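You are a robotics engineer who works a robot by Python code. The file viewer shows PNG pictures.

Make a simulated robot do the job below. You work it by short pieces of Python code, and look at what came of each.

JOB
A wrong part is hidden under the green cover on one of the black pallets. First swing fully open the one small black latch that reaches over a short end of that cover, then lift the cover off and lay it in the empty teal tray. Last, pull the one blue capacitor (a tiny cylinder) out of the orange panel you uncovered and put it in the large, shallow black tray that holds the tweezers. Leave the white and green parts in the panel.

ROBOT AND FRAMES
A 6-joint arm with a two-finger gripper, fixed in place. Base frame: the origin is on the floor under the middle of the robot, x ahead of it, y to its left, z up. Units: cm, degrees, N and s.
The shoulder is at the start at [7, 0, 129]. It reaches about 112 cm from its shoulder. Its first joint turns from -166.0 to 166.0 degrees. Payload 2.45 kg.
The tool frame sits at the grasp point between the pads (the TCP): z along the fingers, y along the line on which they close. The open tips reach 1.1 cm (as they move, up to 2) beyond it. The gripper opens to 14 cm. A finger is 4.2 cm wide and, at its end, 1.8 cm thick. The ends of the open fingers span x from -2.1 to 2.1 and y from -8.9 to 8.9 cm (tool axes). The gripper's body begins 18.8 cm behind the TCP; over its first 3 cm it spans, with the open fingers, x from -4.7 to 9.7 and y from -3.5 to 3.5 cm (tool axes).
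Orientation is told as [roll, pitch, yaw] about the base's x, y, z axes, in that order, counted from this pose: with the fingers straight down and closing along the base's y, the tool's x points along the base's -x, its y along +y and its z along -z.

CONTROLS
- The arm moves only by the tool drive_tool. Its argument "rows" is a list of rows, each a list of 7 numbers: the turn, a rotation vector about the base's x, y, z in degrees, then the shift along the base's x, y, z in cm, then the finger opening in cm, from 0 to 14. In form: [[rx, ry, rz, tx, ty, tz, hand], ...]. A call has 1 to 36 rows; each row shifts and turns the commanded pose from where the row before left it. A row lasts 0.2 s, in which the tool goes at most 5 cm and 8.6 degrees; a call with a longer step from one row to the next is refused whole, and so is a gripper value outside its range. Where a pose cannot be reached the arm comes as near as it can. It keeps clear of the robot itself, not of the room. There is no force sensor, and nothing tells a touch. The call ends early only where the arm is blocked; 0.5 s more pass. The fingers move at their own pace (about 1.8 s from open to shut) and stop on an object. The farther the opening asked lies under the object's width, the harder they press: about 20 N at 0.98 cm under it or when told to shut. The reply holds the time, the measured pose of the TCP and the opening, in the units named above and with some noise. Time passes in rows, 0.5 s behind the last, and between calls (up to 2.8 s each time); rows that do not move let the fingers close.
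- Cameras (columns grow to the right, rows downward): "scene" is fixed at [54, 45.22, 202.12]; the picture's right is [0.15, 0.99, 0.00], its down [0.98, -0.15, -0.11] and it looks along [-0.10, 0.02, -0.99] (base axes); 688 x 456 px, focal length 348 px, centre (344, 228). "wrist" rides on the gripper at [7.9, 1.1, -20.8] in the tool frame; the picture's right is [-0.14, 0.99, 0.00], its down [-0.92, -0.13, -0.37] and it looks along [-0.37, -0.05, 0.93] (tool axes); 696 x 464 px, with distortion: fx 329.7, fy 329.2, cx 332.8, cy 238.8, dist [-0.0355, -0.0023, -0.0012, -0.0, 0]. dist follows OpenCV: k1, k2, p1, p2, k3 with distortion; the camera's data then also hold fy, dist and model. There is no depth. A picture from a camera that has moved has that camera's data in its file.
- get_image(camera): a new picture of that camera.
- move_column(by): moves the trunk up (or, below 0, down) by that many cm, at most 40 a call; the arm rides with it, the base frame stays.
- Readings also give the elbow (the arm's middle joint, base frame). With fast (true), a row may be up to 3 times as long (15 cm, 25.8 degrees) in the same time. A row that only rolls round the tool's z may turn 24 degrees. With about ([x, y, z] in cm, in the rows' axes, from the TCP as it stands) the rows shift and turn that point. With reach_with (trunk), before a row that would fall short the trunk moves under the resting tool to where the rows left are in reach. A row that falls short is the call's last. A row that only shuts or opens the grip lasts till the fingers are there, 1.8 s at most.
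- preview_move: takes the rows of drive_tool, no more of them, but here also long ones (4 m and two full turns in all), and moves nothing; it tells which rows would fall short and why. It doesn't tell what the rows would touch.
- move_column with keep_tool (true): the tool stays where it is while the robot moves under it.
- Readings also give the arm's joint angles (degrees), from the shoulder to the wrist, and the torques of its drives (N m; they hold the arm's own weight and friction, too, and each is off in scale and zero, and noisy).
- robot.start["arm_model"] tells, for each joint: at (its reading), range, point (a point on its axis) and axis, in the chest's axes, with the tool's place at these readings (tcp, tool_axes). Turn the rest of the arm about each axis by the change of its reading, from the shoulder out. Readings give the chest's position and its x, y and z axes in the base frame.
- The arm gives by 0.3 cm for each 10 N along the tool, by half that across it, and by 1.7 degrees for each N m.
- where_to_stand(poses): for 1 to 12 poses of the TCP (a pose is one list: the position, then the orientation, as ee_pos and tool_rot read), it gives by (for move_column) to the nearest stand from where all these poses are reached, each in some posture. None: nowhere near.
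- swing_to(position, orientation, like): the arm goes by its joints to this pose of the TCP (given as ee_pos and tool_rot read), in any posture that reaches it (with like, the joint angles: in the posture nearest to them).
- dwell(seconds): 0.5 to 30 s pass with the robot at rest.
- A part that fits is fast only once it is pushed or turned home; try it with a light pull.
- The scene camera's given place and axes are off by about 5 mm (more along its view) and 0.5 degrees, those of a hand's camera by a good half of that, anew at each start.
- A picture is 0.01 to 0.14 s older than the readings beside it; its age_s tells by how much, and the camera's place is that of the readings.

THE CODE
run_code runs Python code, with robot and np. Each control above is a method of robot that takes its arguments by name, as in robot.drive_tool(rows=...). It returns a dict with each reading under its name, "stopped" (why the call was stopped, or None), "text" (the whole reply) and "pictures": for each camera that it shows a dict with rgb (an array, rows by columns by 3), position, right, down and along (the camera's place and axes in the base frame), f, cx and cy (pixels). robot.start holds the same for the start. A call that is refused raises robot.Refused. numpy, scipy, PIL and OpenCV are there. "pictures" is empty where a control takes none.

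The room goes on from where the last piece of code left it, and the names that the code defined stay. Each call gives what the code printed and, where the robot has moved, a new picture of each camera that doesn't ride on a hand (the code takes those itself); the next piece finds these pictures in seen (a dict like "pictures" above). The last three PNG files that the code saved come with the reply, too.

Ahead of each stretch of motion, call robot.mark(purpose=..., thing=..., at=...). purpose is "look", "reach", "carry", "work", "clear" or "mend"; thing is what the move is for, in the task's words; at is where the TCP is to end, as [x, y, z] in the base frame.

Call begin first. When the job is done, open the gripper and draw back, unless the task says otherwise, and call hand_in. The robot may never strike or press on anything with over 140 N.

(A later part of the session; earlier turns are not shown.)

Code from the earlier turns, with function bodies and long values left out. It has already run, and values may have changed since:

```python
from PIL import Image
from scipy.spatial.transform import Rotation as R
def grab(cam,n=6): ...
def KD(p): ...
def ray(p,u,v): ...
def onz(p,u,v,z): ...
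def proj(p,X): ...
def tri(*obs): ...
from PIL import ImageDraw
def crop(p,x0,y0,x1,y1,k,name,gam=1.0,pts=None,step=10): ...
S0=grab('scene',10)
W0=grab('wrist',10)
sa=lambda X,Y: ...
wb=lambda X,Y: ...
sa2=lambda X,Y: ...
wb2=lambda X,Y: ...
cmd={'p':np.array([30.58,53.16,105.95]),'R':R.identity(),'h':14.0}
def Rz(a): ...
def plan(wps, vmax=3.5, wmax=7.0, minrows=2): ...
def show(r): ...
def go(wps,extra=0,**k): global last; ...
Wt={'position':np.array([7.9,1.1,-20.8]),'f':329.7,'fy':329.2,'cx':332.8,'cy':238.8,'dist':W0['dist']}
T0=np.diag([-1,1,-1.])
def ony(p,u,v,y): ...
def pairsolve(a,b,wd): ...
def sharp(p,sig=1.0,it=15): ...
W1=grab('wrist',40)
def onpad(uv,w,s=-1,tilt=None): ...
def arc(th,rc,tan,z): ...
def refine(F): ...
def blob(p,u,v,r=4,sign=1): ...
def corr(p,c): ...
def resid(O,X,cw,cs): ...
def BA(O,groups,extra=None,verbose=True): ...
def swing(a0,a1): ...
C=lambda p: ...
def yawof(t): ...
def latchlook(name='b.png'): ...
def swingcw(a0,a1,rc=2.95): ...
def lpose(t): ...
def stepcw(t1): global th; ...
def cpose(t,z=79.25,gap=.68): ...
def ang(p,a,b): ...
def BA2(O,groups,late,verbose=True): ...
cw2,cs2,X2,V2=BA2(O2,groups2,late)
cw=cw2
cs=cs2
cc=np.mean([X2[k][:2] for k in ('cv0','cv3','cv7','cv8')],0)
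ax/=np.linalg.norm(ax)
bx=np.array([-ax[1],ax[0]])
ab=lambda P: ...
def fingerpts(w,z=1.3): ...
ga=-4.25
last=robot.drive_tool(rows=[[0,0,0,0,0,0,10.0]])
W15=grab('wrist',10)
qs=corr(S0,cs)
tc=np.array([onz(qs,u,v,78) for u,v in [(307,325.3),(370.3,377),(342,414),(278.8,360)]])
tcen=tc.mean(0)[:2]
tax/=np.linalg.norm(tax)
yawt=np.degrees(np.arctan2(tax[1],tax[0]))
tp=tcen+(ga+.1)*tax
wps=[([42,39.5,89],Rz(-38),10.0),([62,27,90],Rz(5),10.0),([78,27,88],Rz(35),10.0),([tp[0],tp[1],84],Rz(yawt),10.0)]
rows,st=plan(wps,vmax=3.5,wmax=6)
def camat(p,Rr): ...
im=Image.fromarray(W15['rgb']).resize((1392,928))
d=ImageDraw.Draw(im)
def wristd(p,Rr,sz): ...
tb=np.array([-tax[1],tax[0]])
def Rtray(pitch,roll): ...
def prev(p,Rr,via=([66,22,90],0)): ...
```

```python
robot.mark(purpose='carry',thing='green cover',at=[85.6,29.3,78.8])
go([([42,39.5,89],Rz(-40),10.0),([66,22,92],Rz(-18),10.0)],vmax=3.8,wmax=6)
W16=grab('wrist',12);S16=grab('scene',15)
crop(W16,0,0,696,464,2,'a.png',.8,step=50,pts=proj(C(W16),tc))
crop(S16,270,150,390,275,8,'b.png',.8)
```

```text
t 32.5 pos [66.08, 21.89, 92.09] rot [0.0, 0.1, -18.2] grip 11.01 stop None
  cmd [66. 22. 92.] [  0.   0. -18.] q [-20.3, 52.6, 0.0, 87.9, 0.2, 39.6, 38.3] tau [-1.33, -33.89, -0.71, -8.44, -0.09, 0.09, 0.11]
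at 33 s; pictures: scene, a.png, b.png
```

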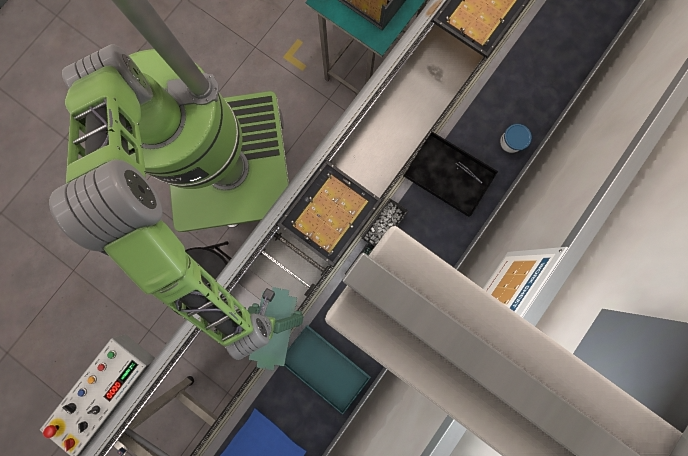

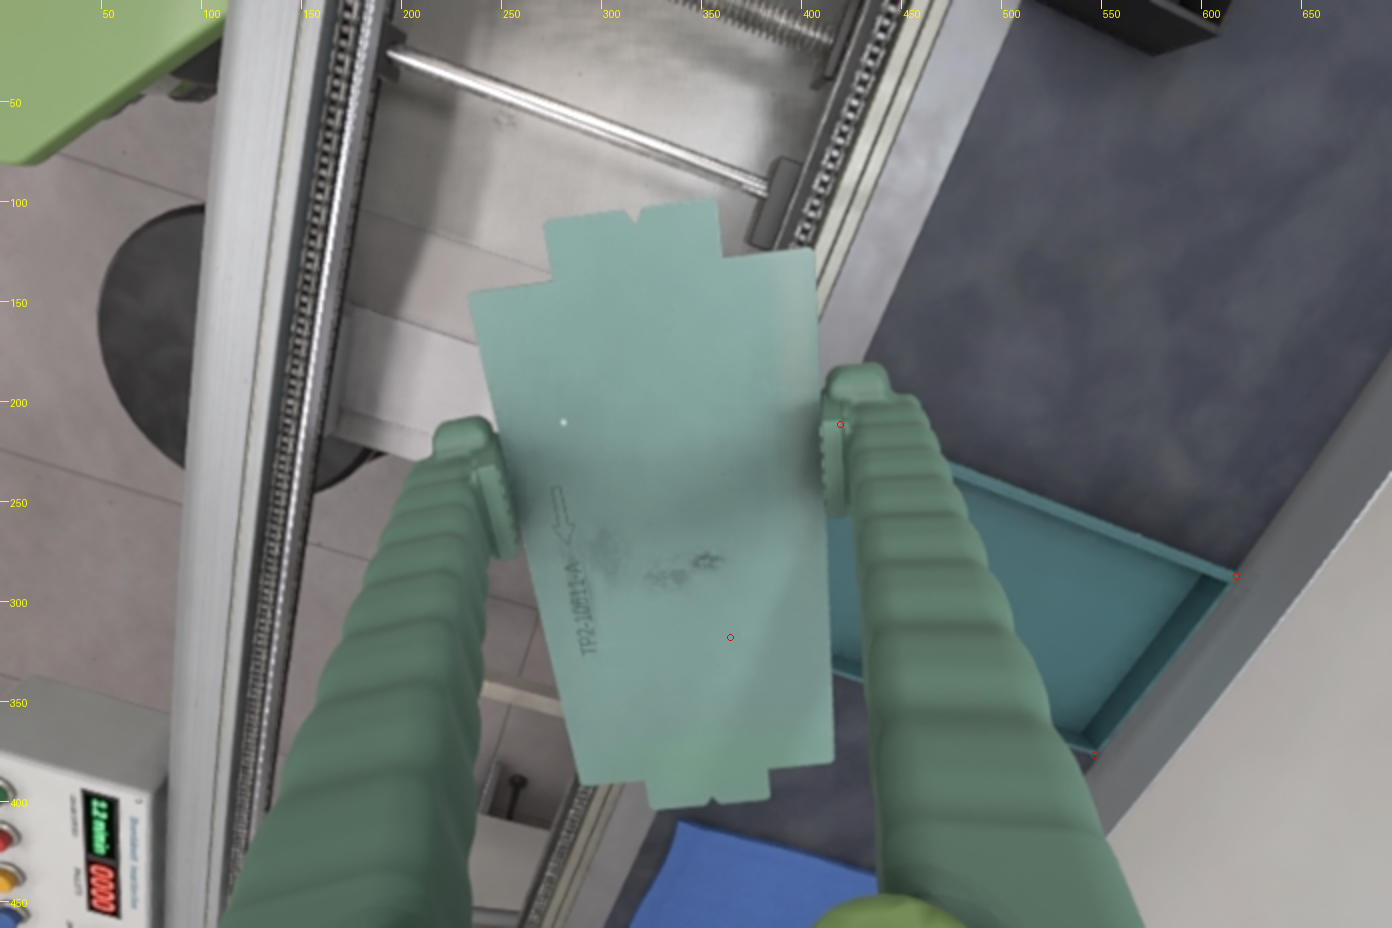

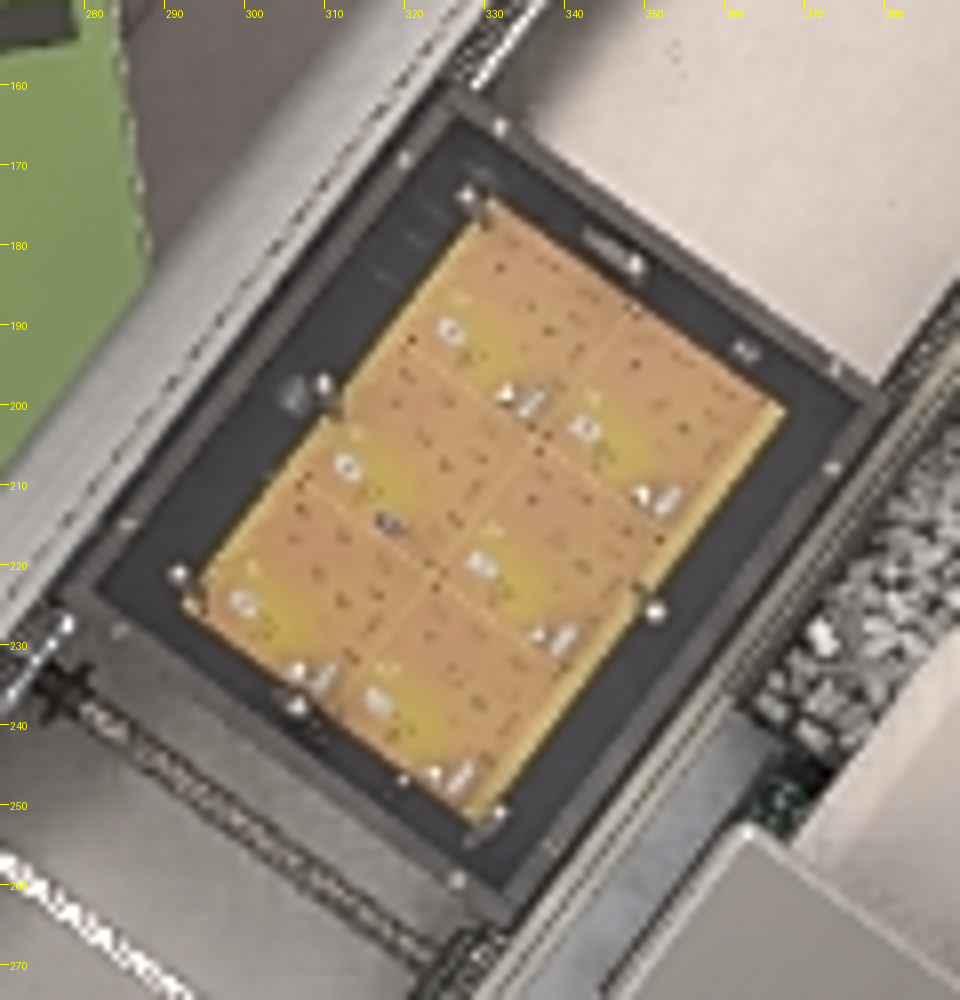

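```python
crop(W16,470,220,640,400,6,'a.png',.6)
crop(S16,265,315,385,425,9,'b.png',.6)
```

```text
at 33 s; pictures: a.png, b.png
```

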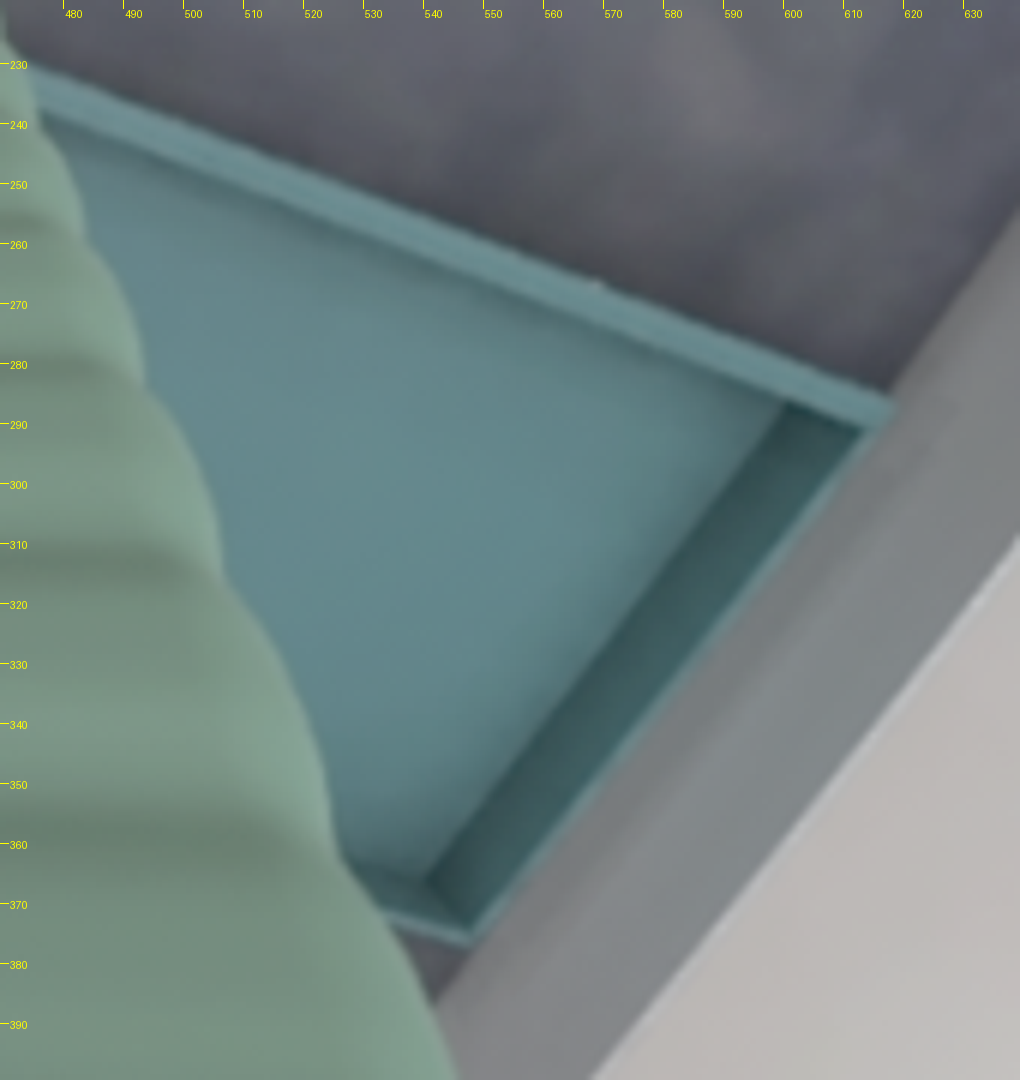

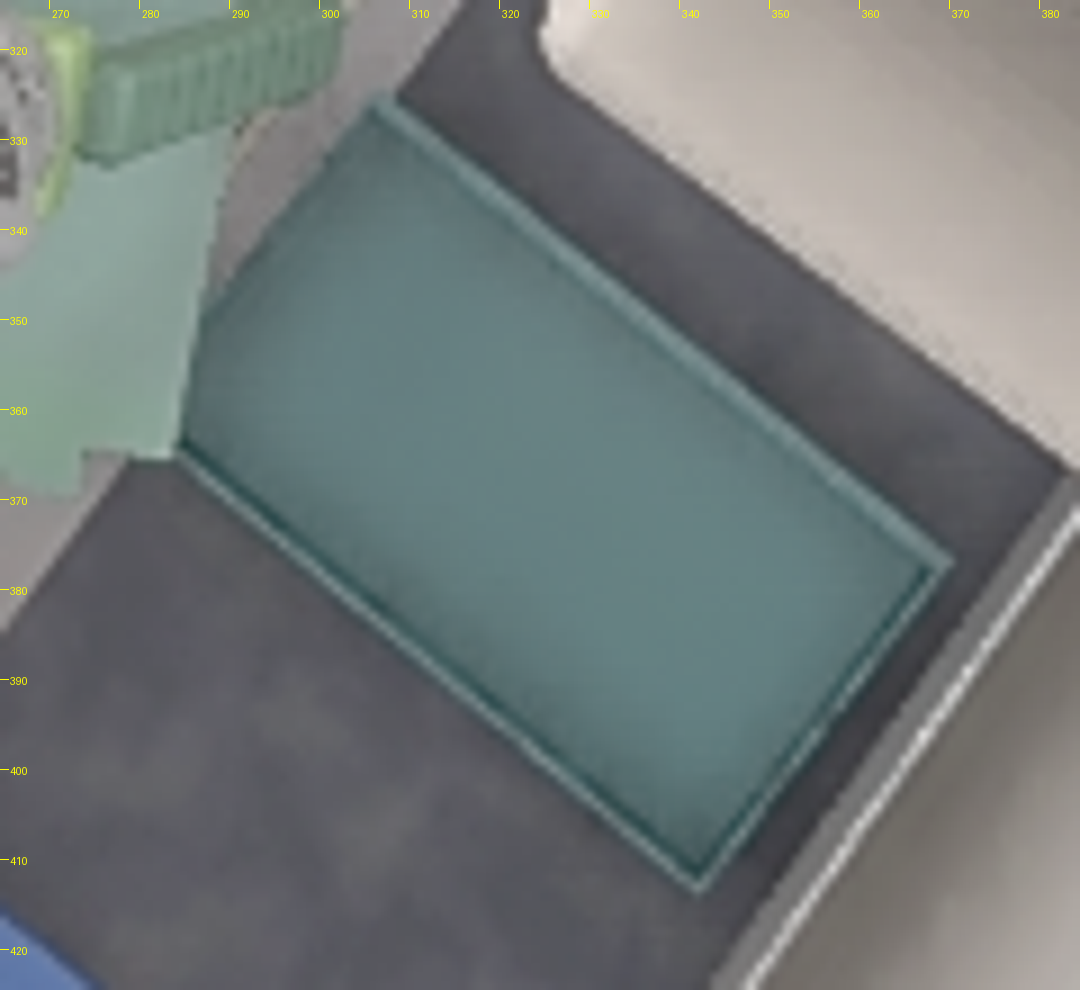

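```python
q=C(W16)
A=tri((q,619,287),(qs,370.5,376.8),(C(W0),351.5,454.5));B=tri((q,548.3,377.5),(qs,342,414));print(A,B)
zr=(A[0][2]+B[0][2])/2
tab=lambda P:np.array([(P[:2]-tcen)@tax,(P[:2]-tcen)@tb,P[2]])
I1=onz(q,613.3,291.5,zr);I2=onz(q,547.5,374.3,zr);print('inner top',tab(I1),tab(I2),'outer',tab(onz(q,619,287,zr)),tab(onz(q,548.3,377.5,zr)),'left rim',tab(onz(q,476,238.5,zr)),tab(onz(q,476,230.5,zr)))
for z in (75,75.5,76,76.5): print(z,tab(onz(q,540.3,366,z)),tab(onz(q,600.5,286.5,z)))
print([tab(onz(qs,u,v,zr)) for u,v in [(307,324.8),(370.5,376.8),(342,414),(278.8,360)]])
# cover in the tool frame
qt=corr(Wt,cw); qt['position']=qt['position']+np.array([0,.18,-.05])
for z in (0,.3,.6):
    P=[onz(qt,u,v,z) for u,v in [(233.5,146.5),(406.7,123.3),(417,380.5),(290,392.5),(271.5,110),(358,99),(384.5,399),(324.5,404.5)]]; print(z,np.round(P,2).tolist())
```

```text
(array([93.3 , 48.75, 78.16]), [0.06, 0.07, 0.11]) (array([103.75,  37.34,  78.25]), [0.08, 0.08])
inner top [13.58  7.12 78.2 ] [13.52 -7.07 78.2 ] outer [13.86  7.91 78.2 ] [13.99 -7.53 78.2 ] left rim [-6.5   7.08 78.2 ] [-7.    7.93 78.2 ]
75 [15.18 -8.01 75.  ] [15.04  6.49 75.  ]
75.5 [14.63 -7.72 75.5 ] [14.49  6.59 75.5 ]
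76 [14.07 -7.43 76.  ] [13.94  6.69 76.  ]
76.5 [13.52 -7.14 76.5 ] [13.39  6.78 76.5 ]
[array([-14.01,   7.71,  78.2 ]), array([13.94,  7.87, 78.2 ]), array([13.92, -7.67, 78.2 ]), array([-14.07,  -7.48,  78.2 ])]
0 [[6.45, -4.97, 0.0], [6.34, 5.68, 0.0], [-14.02, 5.45, 0.0], [-13.89, -5.27, 0.0], [8.19, -2.22, 0.0], [8.08, 2.93, 0.0], [-15.72, 2.61, 0.0], [-15.66, -2.57, 0.0]]
0.3 [[6.43, -5.06, 0.3], [6.32, 5.74, 0.3], [-14.33, 5.51, 0.3], [-14.2, -5.36, 0.3], [8.19, -2.27, 0.3], [8.08, 2.95, 0.3], [-16.06, 2.63, 0.3], [-15.99, -2.63, 0.3]]
0.6 [[6.41, -5.15, 0.6], [6.3, 5.8, 0.6], [-14.64, 5.57, 0.6], [-14.51, -5.46, 0.6], [8.2, -2.32, 0.6], [8.09, 2.97, 0.6], [-16.4, 2.65, 0.6], [-16.33, -2.69, 0.6]]
at 33 s; pictures: none, as the robot has not moved
```

```python
yawt0=yawt; yawt=yawt0+0.75
for pitch in (5,5.5,6,6.5): print(pitch,wristd(np.r_[tcen-5*tax-.75*tb,79.6],Rtray(pitch,8),119.1))
Rf=Rtray(5.8,8); pf=np.r_[tcen-5*tax-.75*tb,79.6]
wps=[([77,24,93.5],Rz(20)*R.from_euler('xy',[-4,-3],degrees=True),10.0),(pf+[0,0,13.3],Rf,10.0)]
rows,st=plan(wps,vmax=3,wmax=6.5); pv=robot.preview_move(rows=rows+[[0,0,0,0,0,-3.3,10.]])['text']; print(pv)
if 'every row' in pv:
    go(wps,vmax=3,wmax=6.5); print(last['text'])
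    W17=grab('wrist',12)
    inner=[np.r_[tcen+a*tax+b*tb,78.2] for a,b in [(-13.55,7.1),(-13.55,-7.07),(13.55,7.1),(13.55,-7.07),(-13.55,0)]]
    crop(W17,0,0,696,464,2,'a.png',.8,step=50,pts=proj(C(W17),inner))
```

```text
5 79.8136210370504
5.5 79.55974820133662
6 79.30648393147193
6.5 79.05385345601945
every row is in reach
t 35.2 pos [85.29, 29.54, 93.04] rot [-8.2, -5.7, 43.4] grip 11.01 stop None
  cmd [85.22 29.49 92.9 ] [-8.   -5.8  43.53] q [-22.9, 78.3, 0.0, 31.2, -6.5, 62.5, -17.6] tau [-0.65, -40.5, -0.86, -12.11, -0.33, -0.07, 0.16]
time: 35.2
ee_pos: [85.29, 29.54, 93.04]
tool_rot: [-8.2, -5.7, 43.4]
grip_width: 11.01
joint angles: [-22.9, 78.3, 0.0, 31.2, -6.5, 62.5, -17.6]
joint torques: [-0.65, -40.5, -0.86, -12.11, -0.33, -0.07, 0.16]
elbow: [45.43, 16.39, 133.66]
joints allow a turn about the tool's z of: [190.0, -150.0]
trunk travel left (down, up): [-10.0, 13.0]
chest position: [4.06, -0.0, 129.13]
chest axes: [[1.0, 0.0, 0.0], [0.0, 1.0, 0.0], [0.0, 0.0, 1.0]]
at 35 s; pictures: scene, a.png
```

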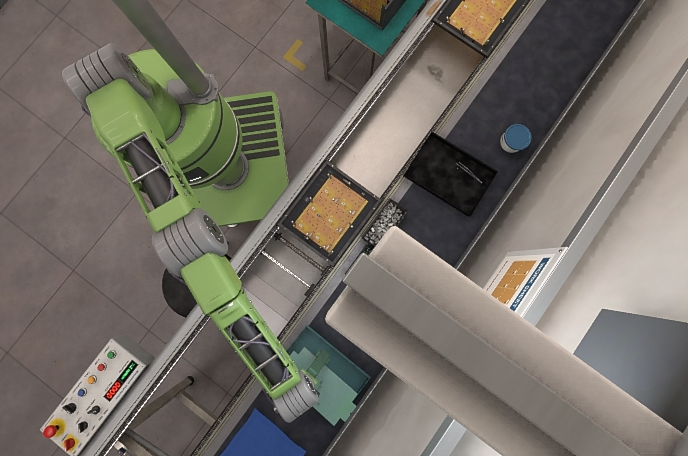

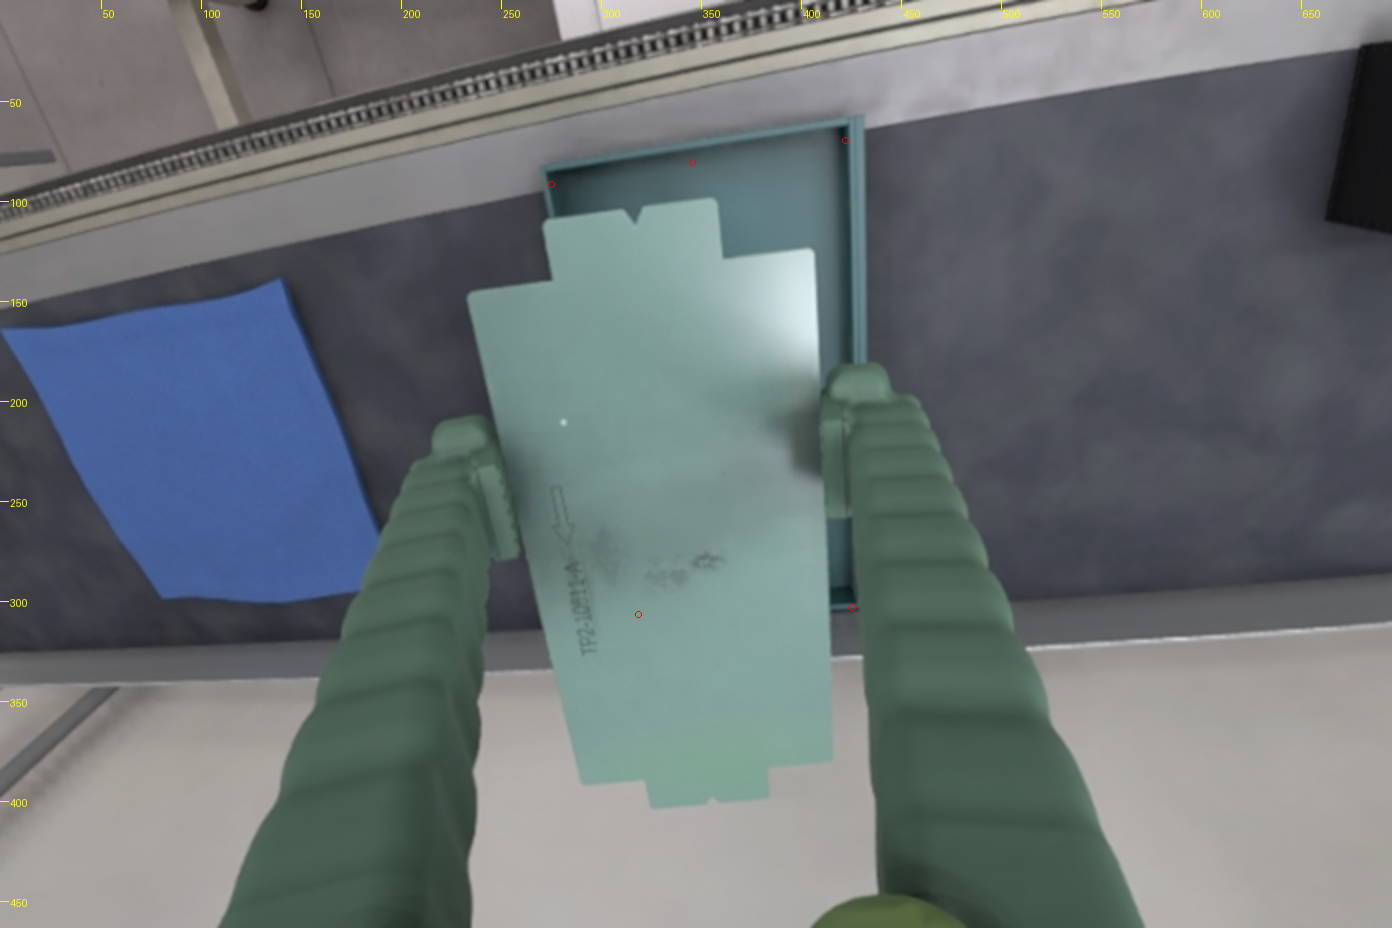

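```python
q=C(W17)
print([tab(onz(q,u,v,78.2)) for u,v in [(424,62.3),(273,85),(270,82),(431.5,57.5),(426,180),(433,180),(420,302)]])
last=robot.move_column(by=-10); cmd['p']=cmd['p']-[0,0,10]; show(last); print(last['text'])
W18=grab('wrist',12)
crop(W18,170,20,500,420,3,'a.png',.7,step=20,pts=proj(C(W18),inner))
```

```text
[array([-14.16,   7.26,  78.2 ]), array([-14.16,  -7.14,  78.2 ]), array([-14.47,  -7.38,  78.2 ]), array([-14.46,   7.93,  78.2 ]), array([-2.99,  7.25, 78.2 ]), array([-2.92,  7.97, 78.2 ]), array([13.28,  6.35, 78.2 ])]
t 36.8 pos [85.26, 29.66, 83.06] rot [-8.2, -5.7, 43.4] grip 11.01 stop None
  cmd [85.22 29.49 82.9 ] [-8.   -5.8  43.53] q [-22.9, 78.0, 0.0, 31.3, -6.4, 62.5, -17.6] tau [-0.51, -40.26, -0.97, -11.6, -0.32, -0.15, 0.19]
time: 36.8
ee_pos: [85.26, 29.66, 83.06]
tool_rot: [-8.2, -5.7, 43.4]
grip_width: 11.01
joint angles: [-22.9, 78.0, 0.0, 31.3, -6.4, 62.5, -17.6]
joint torques: [-0.51, -40.26, -0.97, -11.6, -0.32, -0.15, 0.19]
elbow: [45.37, 15.96, 123.39]
trunk travel left (down, up): [0.0, 23.0]
chest position: [4.02, 0.01, 118.88]
chest axes: [[1.0, 0.0, 0.0], [0.0, 1.0, 0.0], [0.0, 0.0, 1.0]]
at 37 s; pictures: scene, a.png
```

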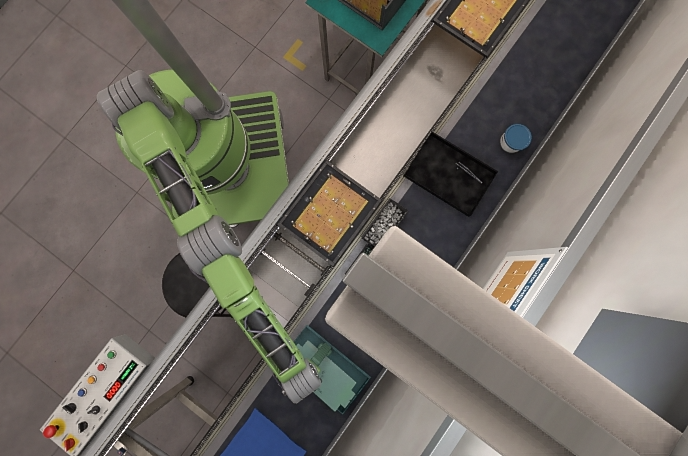

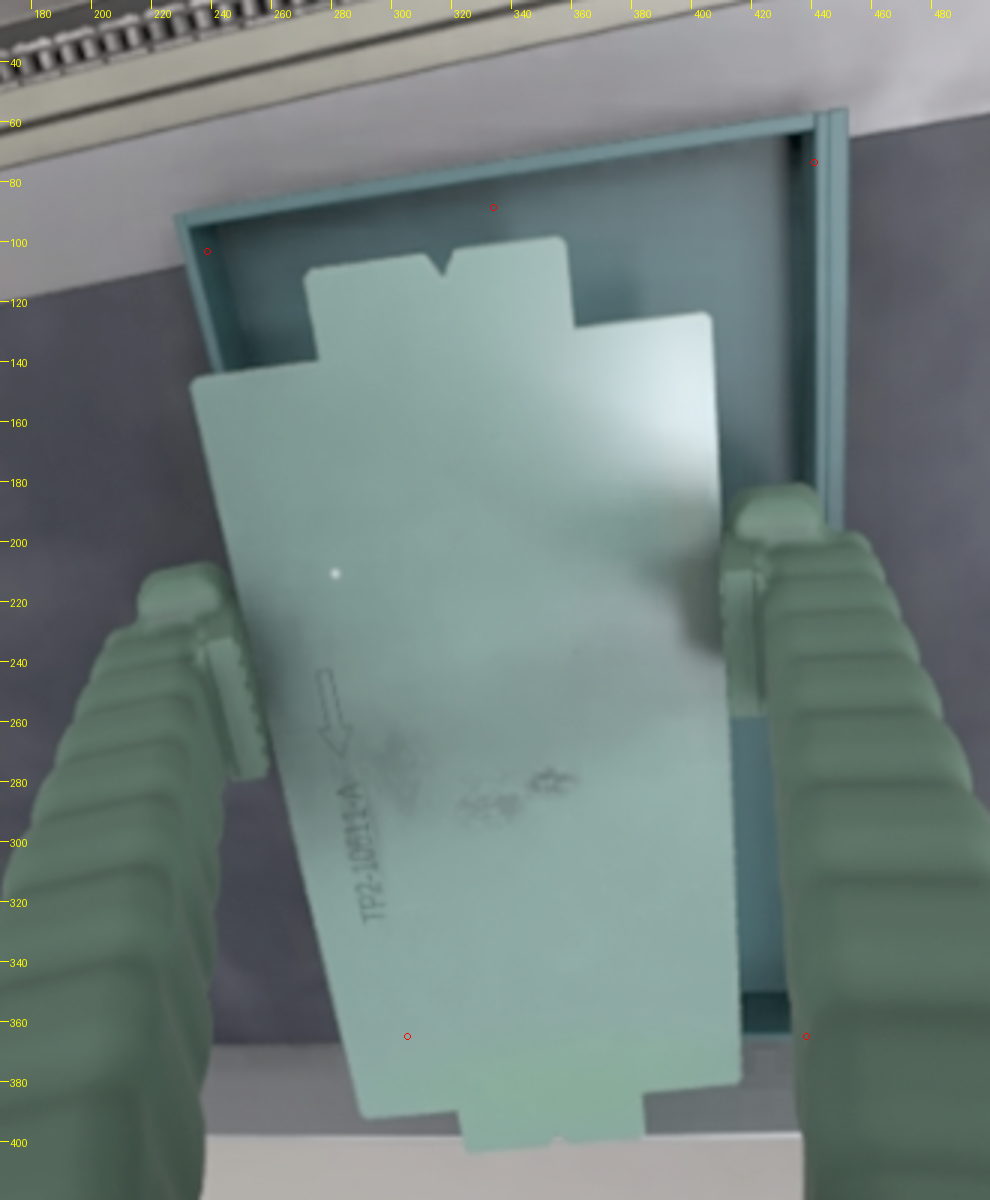

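```python
q=C(W18)
print([tab(onz(q,u,v,78.2)) for u,v in [(441,62.5),(232.5,94.5),(441.5,180),(243.5,142),(425,363.5)]])
print(tab(tri((q,441,62.5),(C(W17),424,62.3))[0]),tab(tri((q,232.5,94.5),(C(W17),273,85))[0]),tab(tri((q,452,55.5),(C(W17),431.5,57.5),(C(W0),242,394),(qs,307,324.8))[0]))
for z in (76,76.5,77): print('floor',z,tab(onz(q,432,100,z)),tab(onz(q,425,350,z)))
tool={'nearL':(6.41,-5.4,.85),'nearR':(6.3,5.6,.85),'farR':(-14.64,5.4,.85),'farL':(-14.5,-5.6,.85),'tabN':(8.2,2.8,.85),'tabF':(-16.4,0,.85),'com':(-4.1,0,.85),'lowtip':(1.1,6.3,2.0),'lowouter':(0,7.75,1.4),'uptip':(1.1,-6.6,2.0)}
def clear(p,Rr):
    for k,t in tool.items(): print(k,tab(np.array(p)+Rr.as_matrix()@T0@np.array(t)))
pf=np.r_[tcen-5.45*tax-.8*tb,79.5]; Rf=Rtray(5.0,8); print(wristd(pf,Rf,119.0)); clear(pf,Rf)
```

```text
[array([-14.2 ,   7.11,  78.2 ]), array([-14.19,  -7.36,  78.2 ]), array([-6.28,  7.15, 78.2 ]), array([-10.78,  -7.45,  78.2 ]), array([13.3 ,  5.75, 78.2 ])]
[-14.11   7.68  74.51] [-14.21  -6.62  79.89] [-14.35   7.81  78.23]
floor 76 [-11.74   6.8   76.  ] [13.69  5.98 76.  ]
floor 76.5 [-11.8    6.74  76.5 ] [13.16  5.93 76.5 ]
floor 77 [-11.85   6.67  77.  ] [12.63  5.88 77.  ]
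79.40966606168075
nearL [-11.76  -6.35  78.85]
nearR [-11.66   4.55  77.34]
farR [ 9.2   4.62 79.19]
farL [ 9.07 -6.27 80.7 ]
tabN [-13.55   1.75  77.56]
tabF [10.96 -0.7  80.09]
com [-1.29 -0.86 79.02]
lowtip [-6.37  5.15 76.56]
lowouter [-5.33  6.68 77.04]
uptip [-6.36 -7.63 78.35]
at 37 s; pictures: none, as the robot has not moved
```

```python
pf=np.r_[tcen-5.45*tax-1.0*tb,79.5]; Rf=Rtray(4.7,8); print(wristd(pf,Rf,119.0))
robot.mark(purpose='carry',thing='green cover',at=[float(v) for v in pf])
rows,st=plan([(pf+[0,0,1.5],Rf,10.0),(pf,Rf,10.0)],vmax=1.2); pv=robot.preview_move(rows=rows)['text']; print(pv)
if 'every row' in pv:
    go([(pf+[0,0,1.5],Rf,10.0),(pf,Rf,10.0)],vmax=1.2)
    W19=grab('wrist',8); crop(W19,170,20,500,420,3,'a.png',.7,step=20)
```

```text
79.6302952133178
every row is in reach
t 38.3 pos [85.09, 29.1, 79.62] rot [-8.0, -4.9, 43.8] grip 11.01 stop None
  cmd [85.06 29.   79.5 ] [-8.   -4.7  43.53] q [-22.7, 81.9, 0.0, 28.3, -6.5, 62.5, -18.1] tau [-0.09, -40.23, -0.83, -11.51, -0.14, -0.18, 0.08]
at 38 s; pictures: scene, a.png
```

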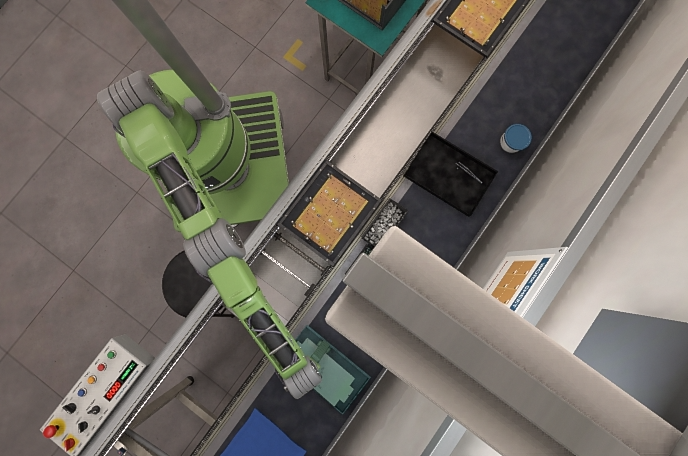

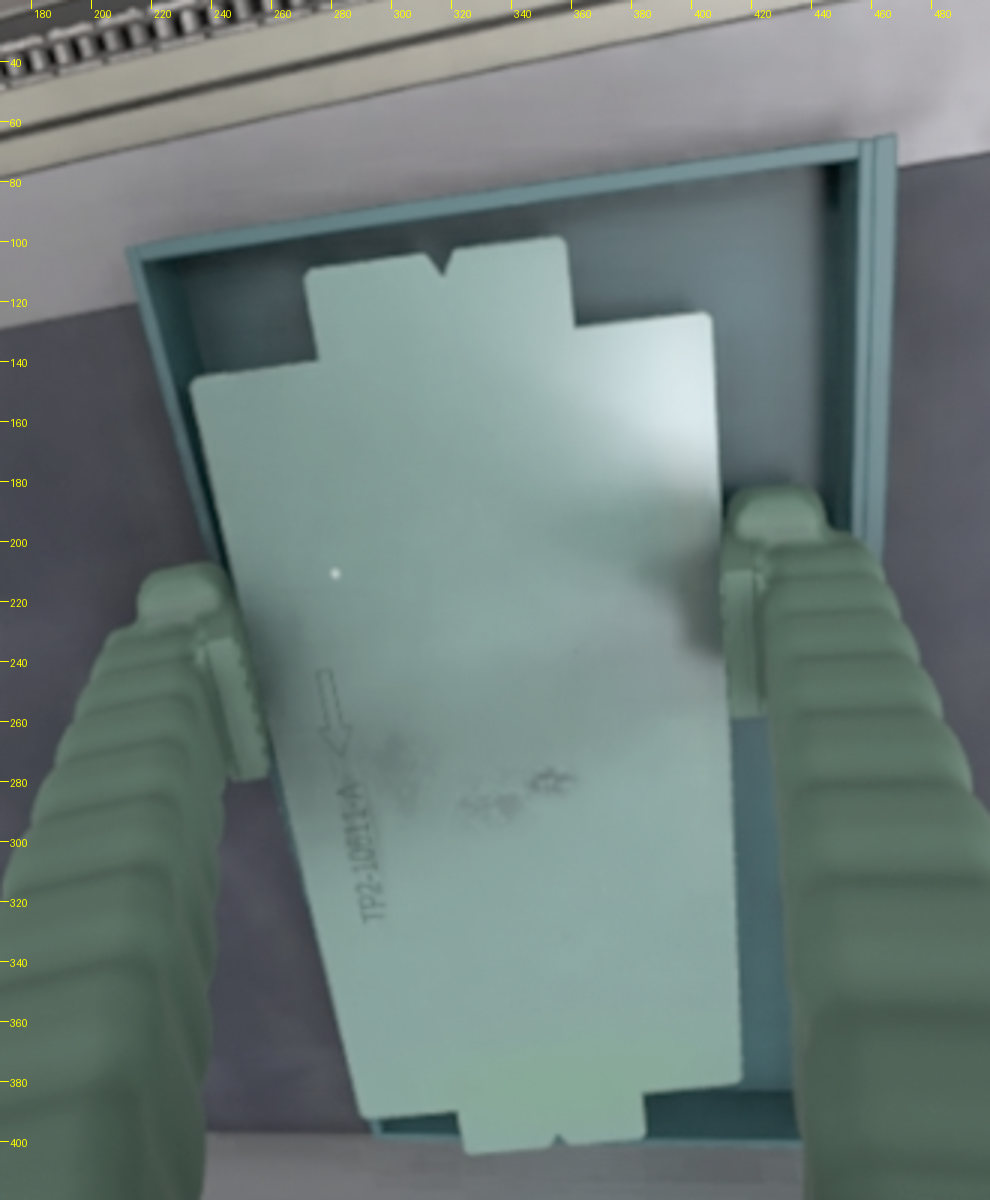

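```python
robot.mark(purpose='clear',thing='green cover',at=[float(v) for v in pf+[0,0,6]])
last=robot.drive_tool(rows=[[0,0,0,0,0,0,11.7],[0,0,0,0,0,0,11.7]]); cmd['h']=11.7; show(last)
W20=grab('wrist',8); crop(W20,170,20,500,420,3,'a.png',.7,step=20)
```

```text
t 39.2 pos [85.12, 29.09, 79.62] rot [-8.1, -4.9, 43.7] grip 11.69 stop None
  cmd [85.06 29.   79.5 ] [-8.   -4.7  43.53] q [-22.7, 82.0, 0.0, 28.2, -6.6, 62.5, -18.0] tau [-0.61, -40.26, -0.86, -10.87, -0.16, -0.06, 0.04]
at 39 s; pictures: scene, a.png
```

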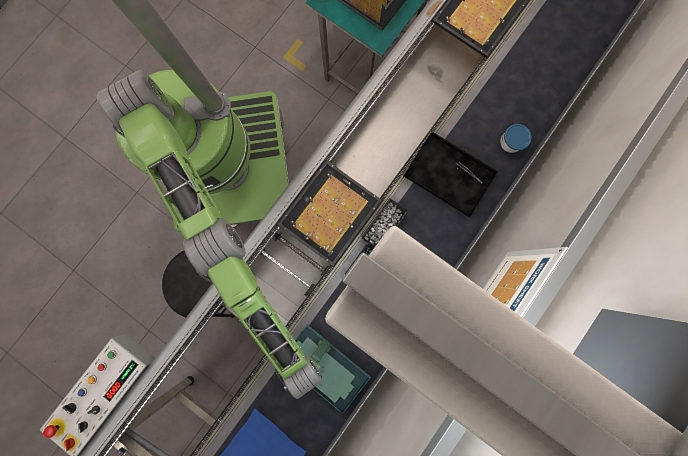

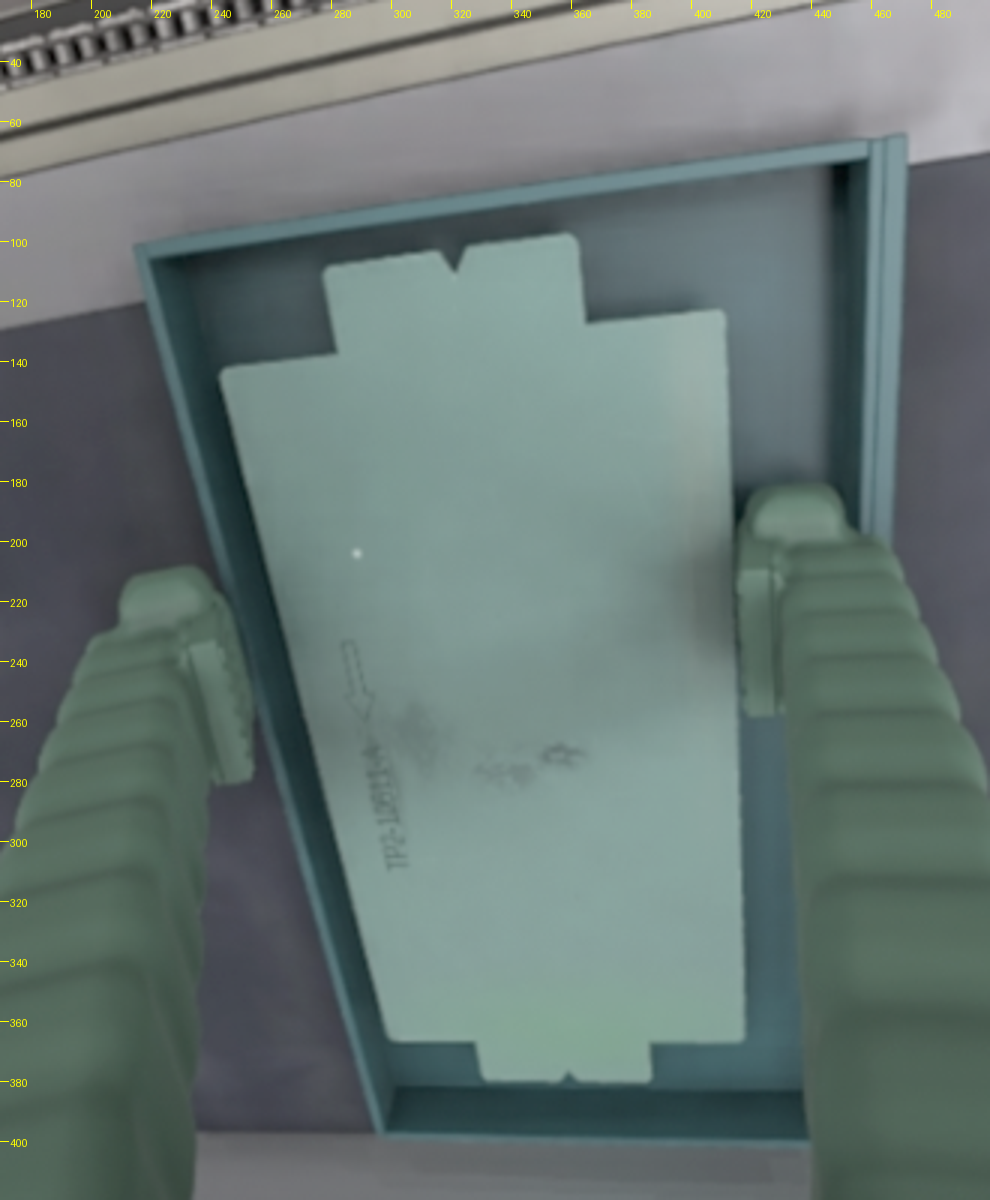

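```python
go([(pf+[0,0,1.2]-.05*tb,Rf,11.7),(pf+[-.3,-.1,5.5],Rf,11.7)],vmax=2.2,minrows=3)
W21=grab('wrist',6)
capg=np.r_[cc+2.1*ax-5.35*bx,76]
robot.mark(purpose='reach',thing='blue capacitor',at=[float(capg[0]),float(capg[1]),78.1])
wps=[([76,27,89],Rz(45),3.0),([52,30,89],Rz(46),3.0),([41,35,85.5],Rz(46.1),3.0)]
rows,st=plan(wps,vmax=4.0); pv=robot.preview_move(rows=rows)['text']; print(pv)
if 'every row' in pv:
    go(wps,vmax=4.0)
    W22=grab('wrist',20);S22=grab('scene',8)
    crop(W22,0,0,696,464,2,'a.png',.8,step=50,pts=proj(C(W22),[capg]))
    crop(S22,265,315,385,425,8,'b.png',.7)
    crop(W21,170,20,500,420,2,'c.png',.7,step=20)
```

```text
Traceback (most recent call last):
  File "code45", line 2, in <module>
    go([(pf+[0,0,1.2]-.05*tb,Rf,11.7),(pf+[-.3,-.1,5.5],Rf,11.7)],vmax=2.2,minrows=3)
         ~~~~~~~~~~~~^~~~~~~
ValueError: operands could not be broadcast together with shapes (3,) (2,)
at 39 s; pictures: none, as the robot has not moved
```

```python
robot.mark(purpose='clear',thing='green cover',at=[float(v) for v in pf+[-.3,-.1,5.5]])
go([(pf+[0,0,1.2]-.05*np.r_[tb,0],Rf,11.7),(pf+[-.3,-.1,5.5],Rf,11.7)],vmax=2.2,minrows=3)
W21=grab('wrist',6)
capg=np.r_[cc+2.1*ax-5.35*bx,76]
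robot.mark(purpose='reach',thing='blue capacitor',at=[float(capg[0]),float(capg[1]),78.1])
wps=[([76,27,89],Rz(45),3.0),([52,30,89],Rz(46),3.0),([41,35,85.5],Rz(46.1),3.0)]
rows,st=plan(wps,vmax=4.0); pv=robot.preview_move(rows=rows)['text']; print(pv)
if 'every row' in pv:
    go(wps,vmax=4.0)
    W22=grab('wrist',20);S22=grab('scene',8)
    crop(W22,0,0,696,464,2,'a.png',.8,step=50,pts=proj(C(W22),[capg]))
    crop(S22,265,315,385,425,8,'b.png',.7)
    crop(W21,170,20,500,420,2,'c.png',.7,step=20)
```

```text
t 40.6 pos [84.74, 29.09, 85.08] rot [-8.1, -4.9, 43.7] grip 11.69 stop None
  cmd [84.76 28.9  85.  ] [-8.   -4.7  43.53] q [-22.7, 75.4, 0.0, 33.7, -6.5, 63.6, -18.1] tau [-1.08, -38.98, -0.85, -11.42, -0.28, 0.05, 0.14]
every row is in reach
t 43.8 pos [41.01, 35.23, 85.6] rot [-0.1, 0.0, 46.2] grip 2.98 stop None
  cmd [41.  35.  85.5] [ 0.   0.  46.1] q [-46.0, 36.2, 0.0, 116.8, -0.3, 27.0, 0.1] tau [-0.39, -25.05, -0.84, -6.6, -0.03, 0.23, 0.1]
at 44 s; pictures: scene, a.png, b.png, c.png
```

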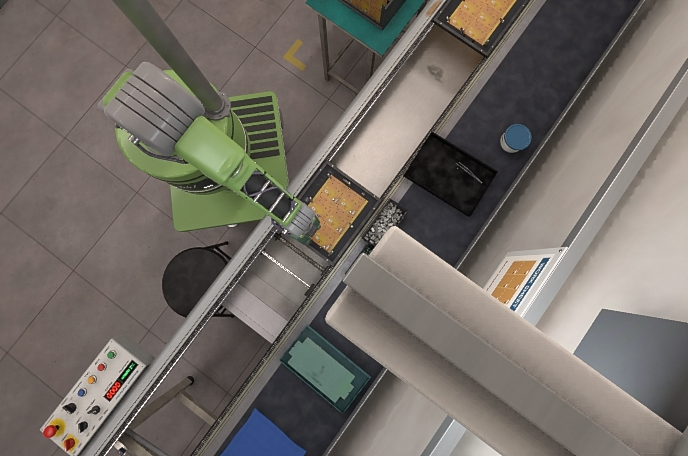

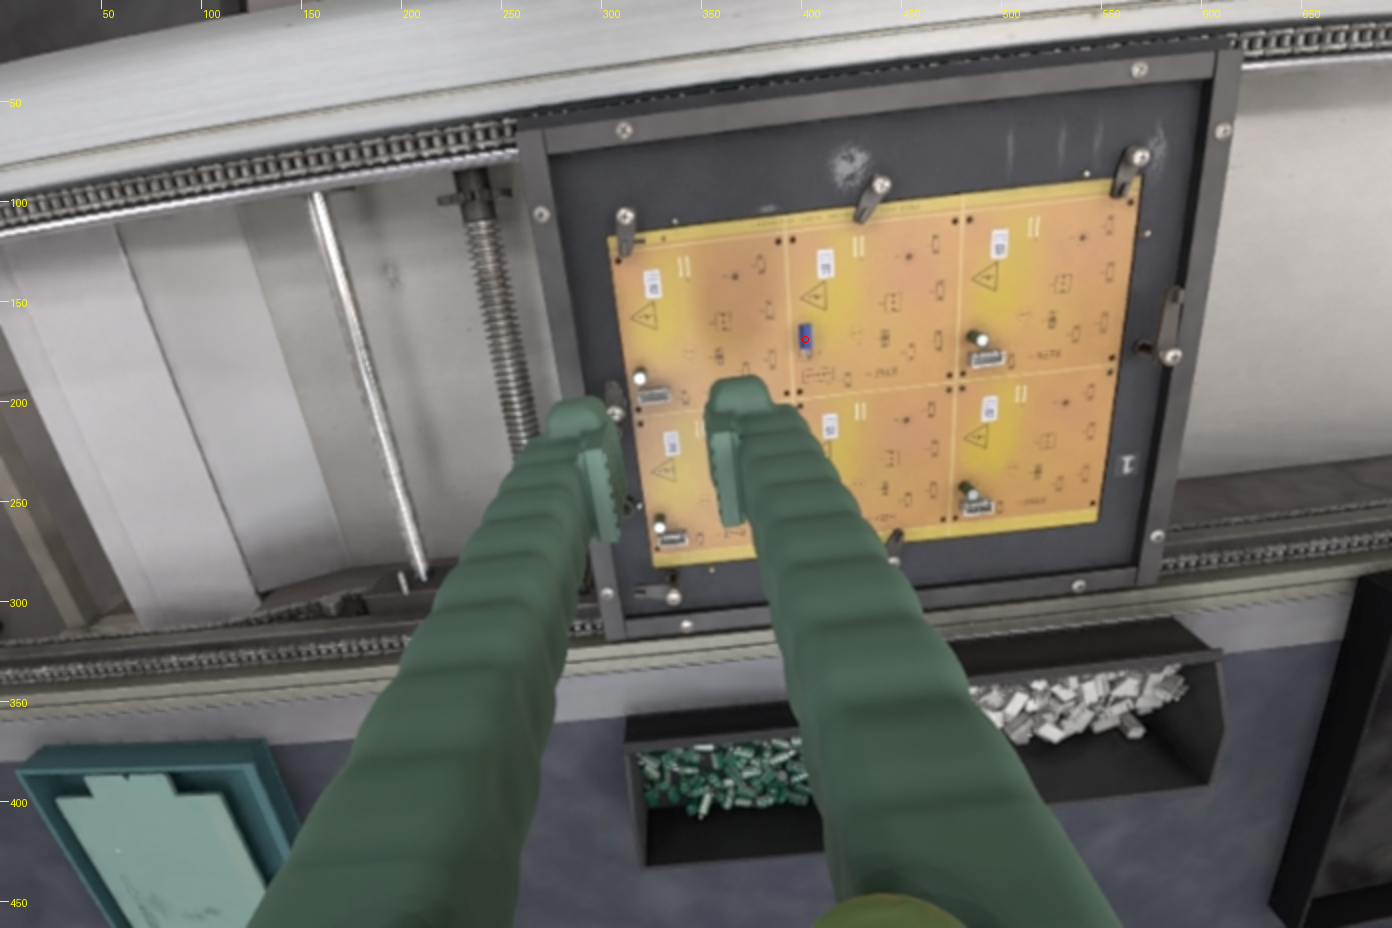

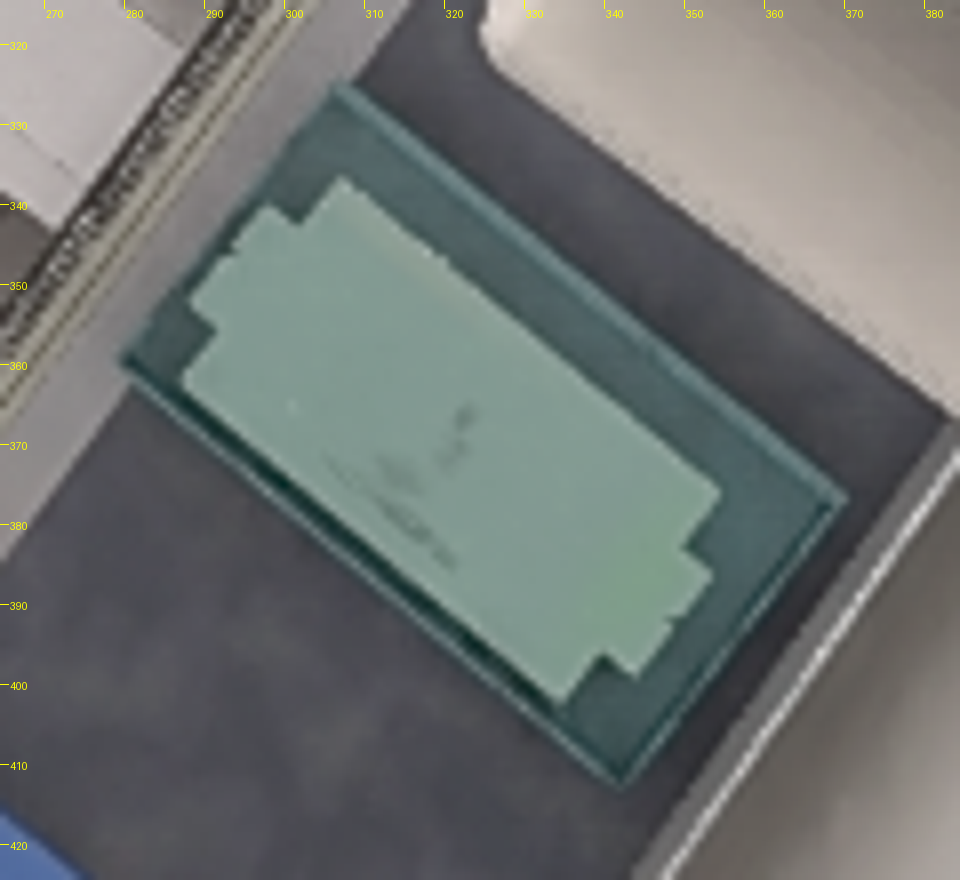

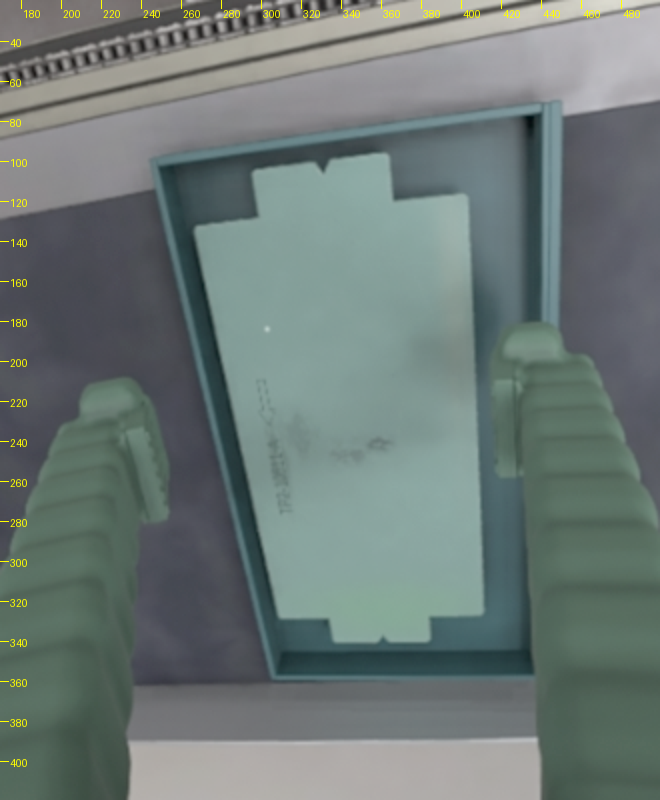

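```python
W22=grab('wrist',30)
crop(sharp(W22,1,12),380,145,425,200,18,'a.png',.8,step=5)
crop(sharp(W22,1,8),300,100,600,300,4,'b.png',.8,step=20)
q=C(W22)
for k in ('h1','h2','h3','h4','h5','h6','l1','l2','l5','pivot','scrB','scrE','scrD'):
    uv=proj(q,X2[k])[0]; b=blob(W22,*uv,3 if k[0]=='h' else 5,-1 if k[0]=='h' else 1); print(k,uv,np.array(b)-uv,ab(onz(q,*b,X2[k][2]))-ab(X2[k]))
```

```text
h1 [563.51 101.74] [ 1.36 -1.07] [-0.11 -0.08  0.  ]
h2 [539.5 119.5] [ 1.39 -1.15] [-0.12 -0.08  0.  ]
h3 [544.67 252.48] [ 1.26 -1.36] [-0.12 -0.14  0.  ]
h4 [483.   110.58] [ 1.27 -1.13] [-0.11 -0.08  0.  ]
h5 [452.66 129.07] [ 1.42 -1.17] [-0.13 -0.09  0.  ]
h6 [394.78 120.79] [ 1.1  -1.31] [-0.1 -0.1  0. ]
l1 [568.35  79.48] [ 1.61 -1.5 ] [-0.13 -0.1   0.  ]
l2 [438.58  93.55] [ 1.73 -1.37] [-0.15 -0.09  0.  ]
l5 [334.93 299.33] [ 1.45 -1.43] [-0.17 -0.15  0.  ]
pivot [584.07 178.82] [ 1.8  -1.68] [-0.14 -0.13  0.  ]
scrB [567.81  35.91] [ 1.33 -1.6 ] [-0.1  -0.11  0.  ]
scrE [341.67 313.68] [ 1.13 -1.92] [-0.15 -0.23  0.  ]
scrD [537.77 293.42] [ 0.83 -1.56] [-0.07 -0.18  0.  ]
at 44 s; pictures: a.png, b.png
```

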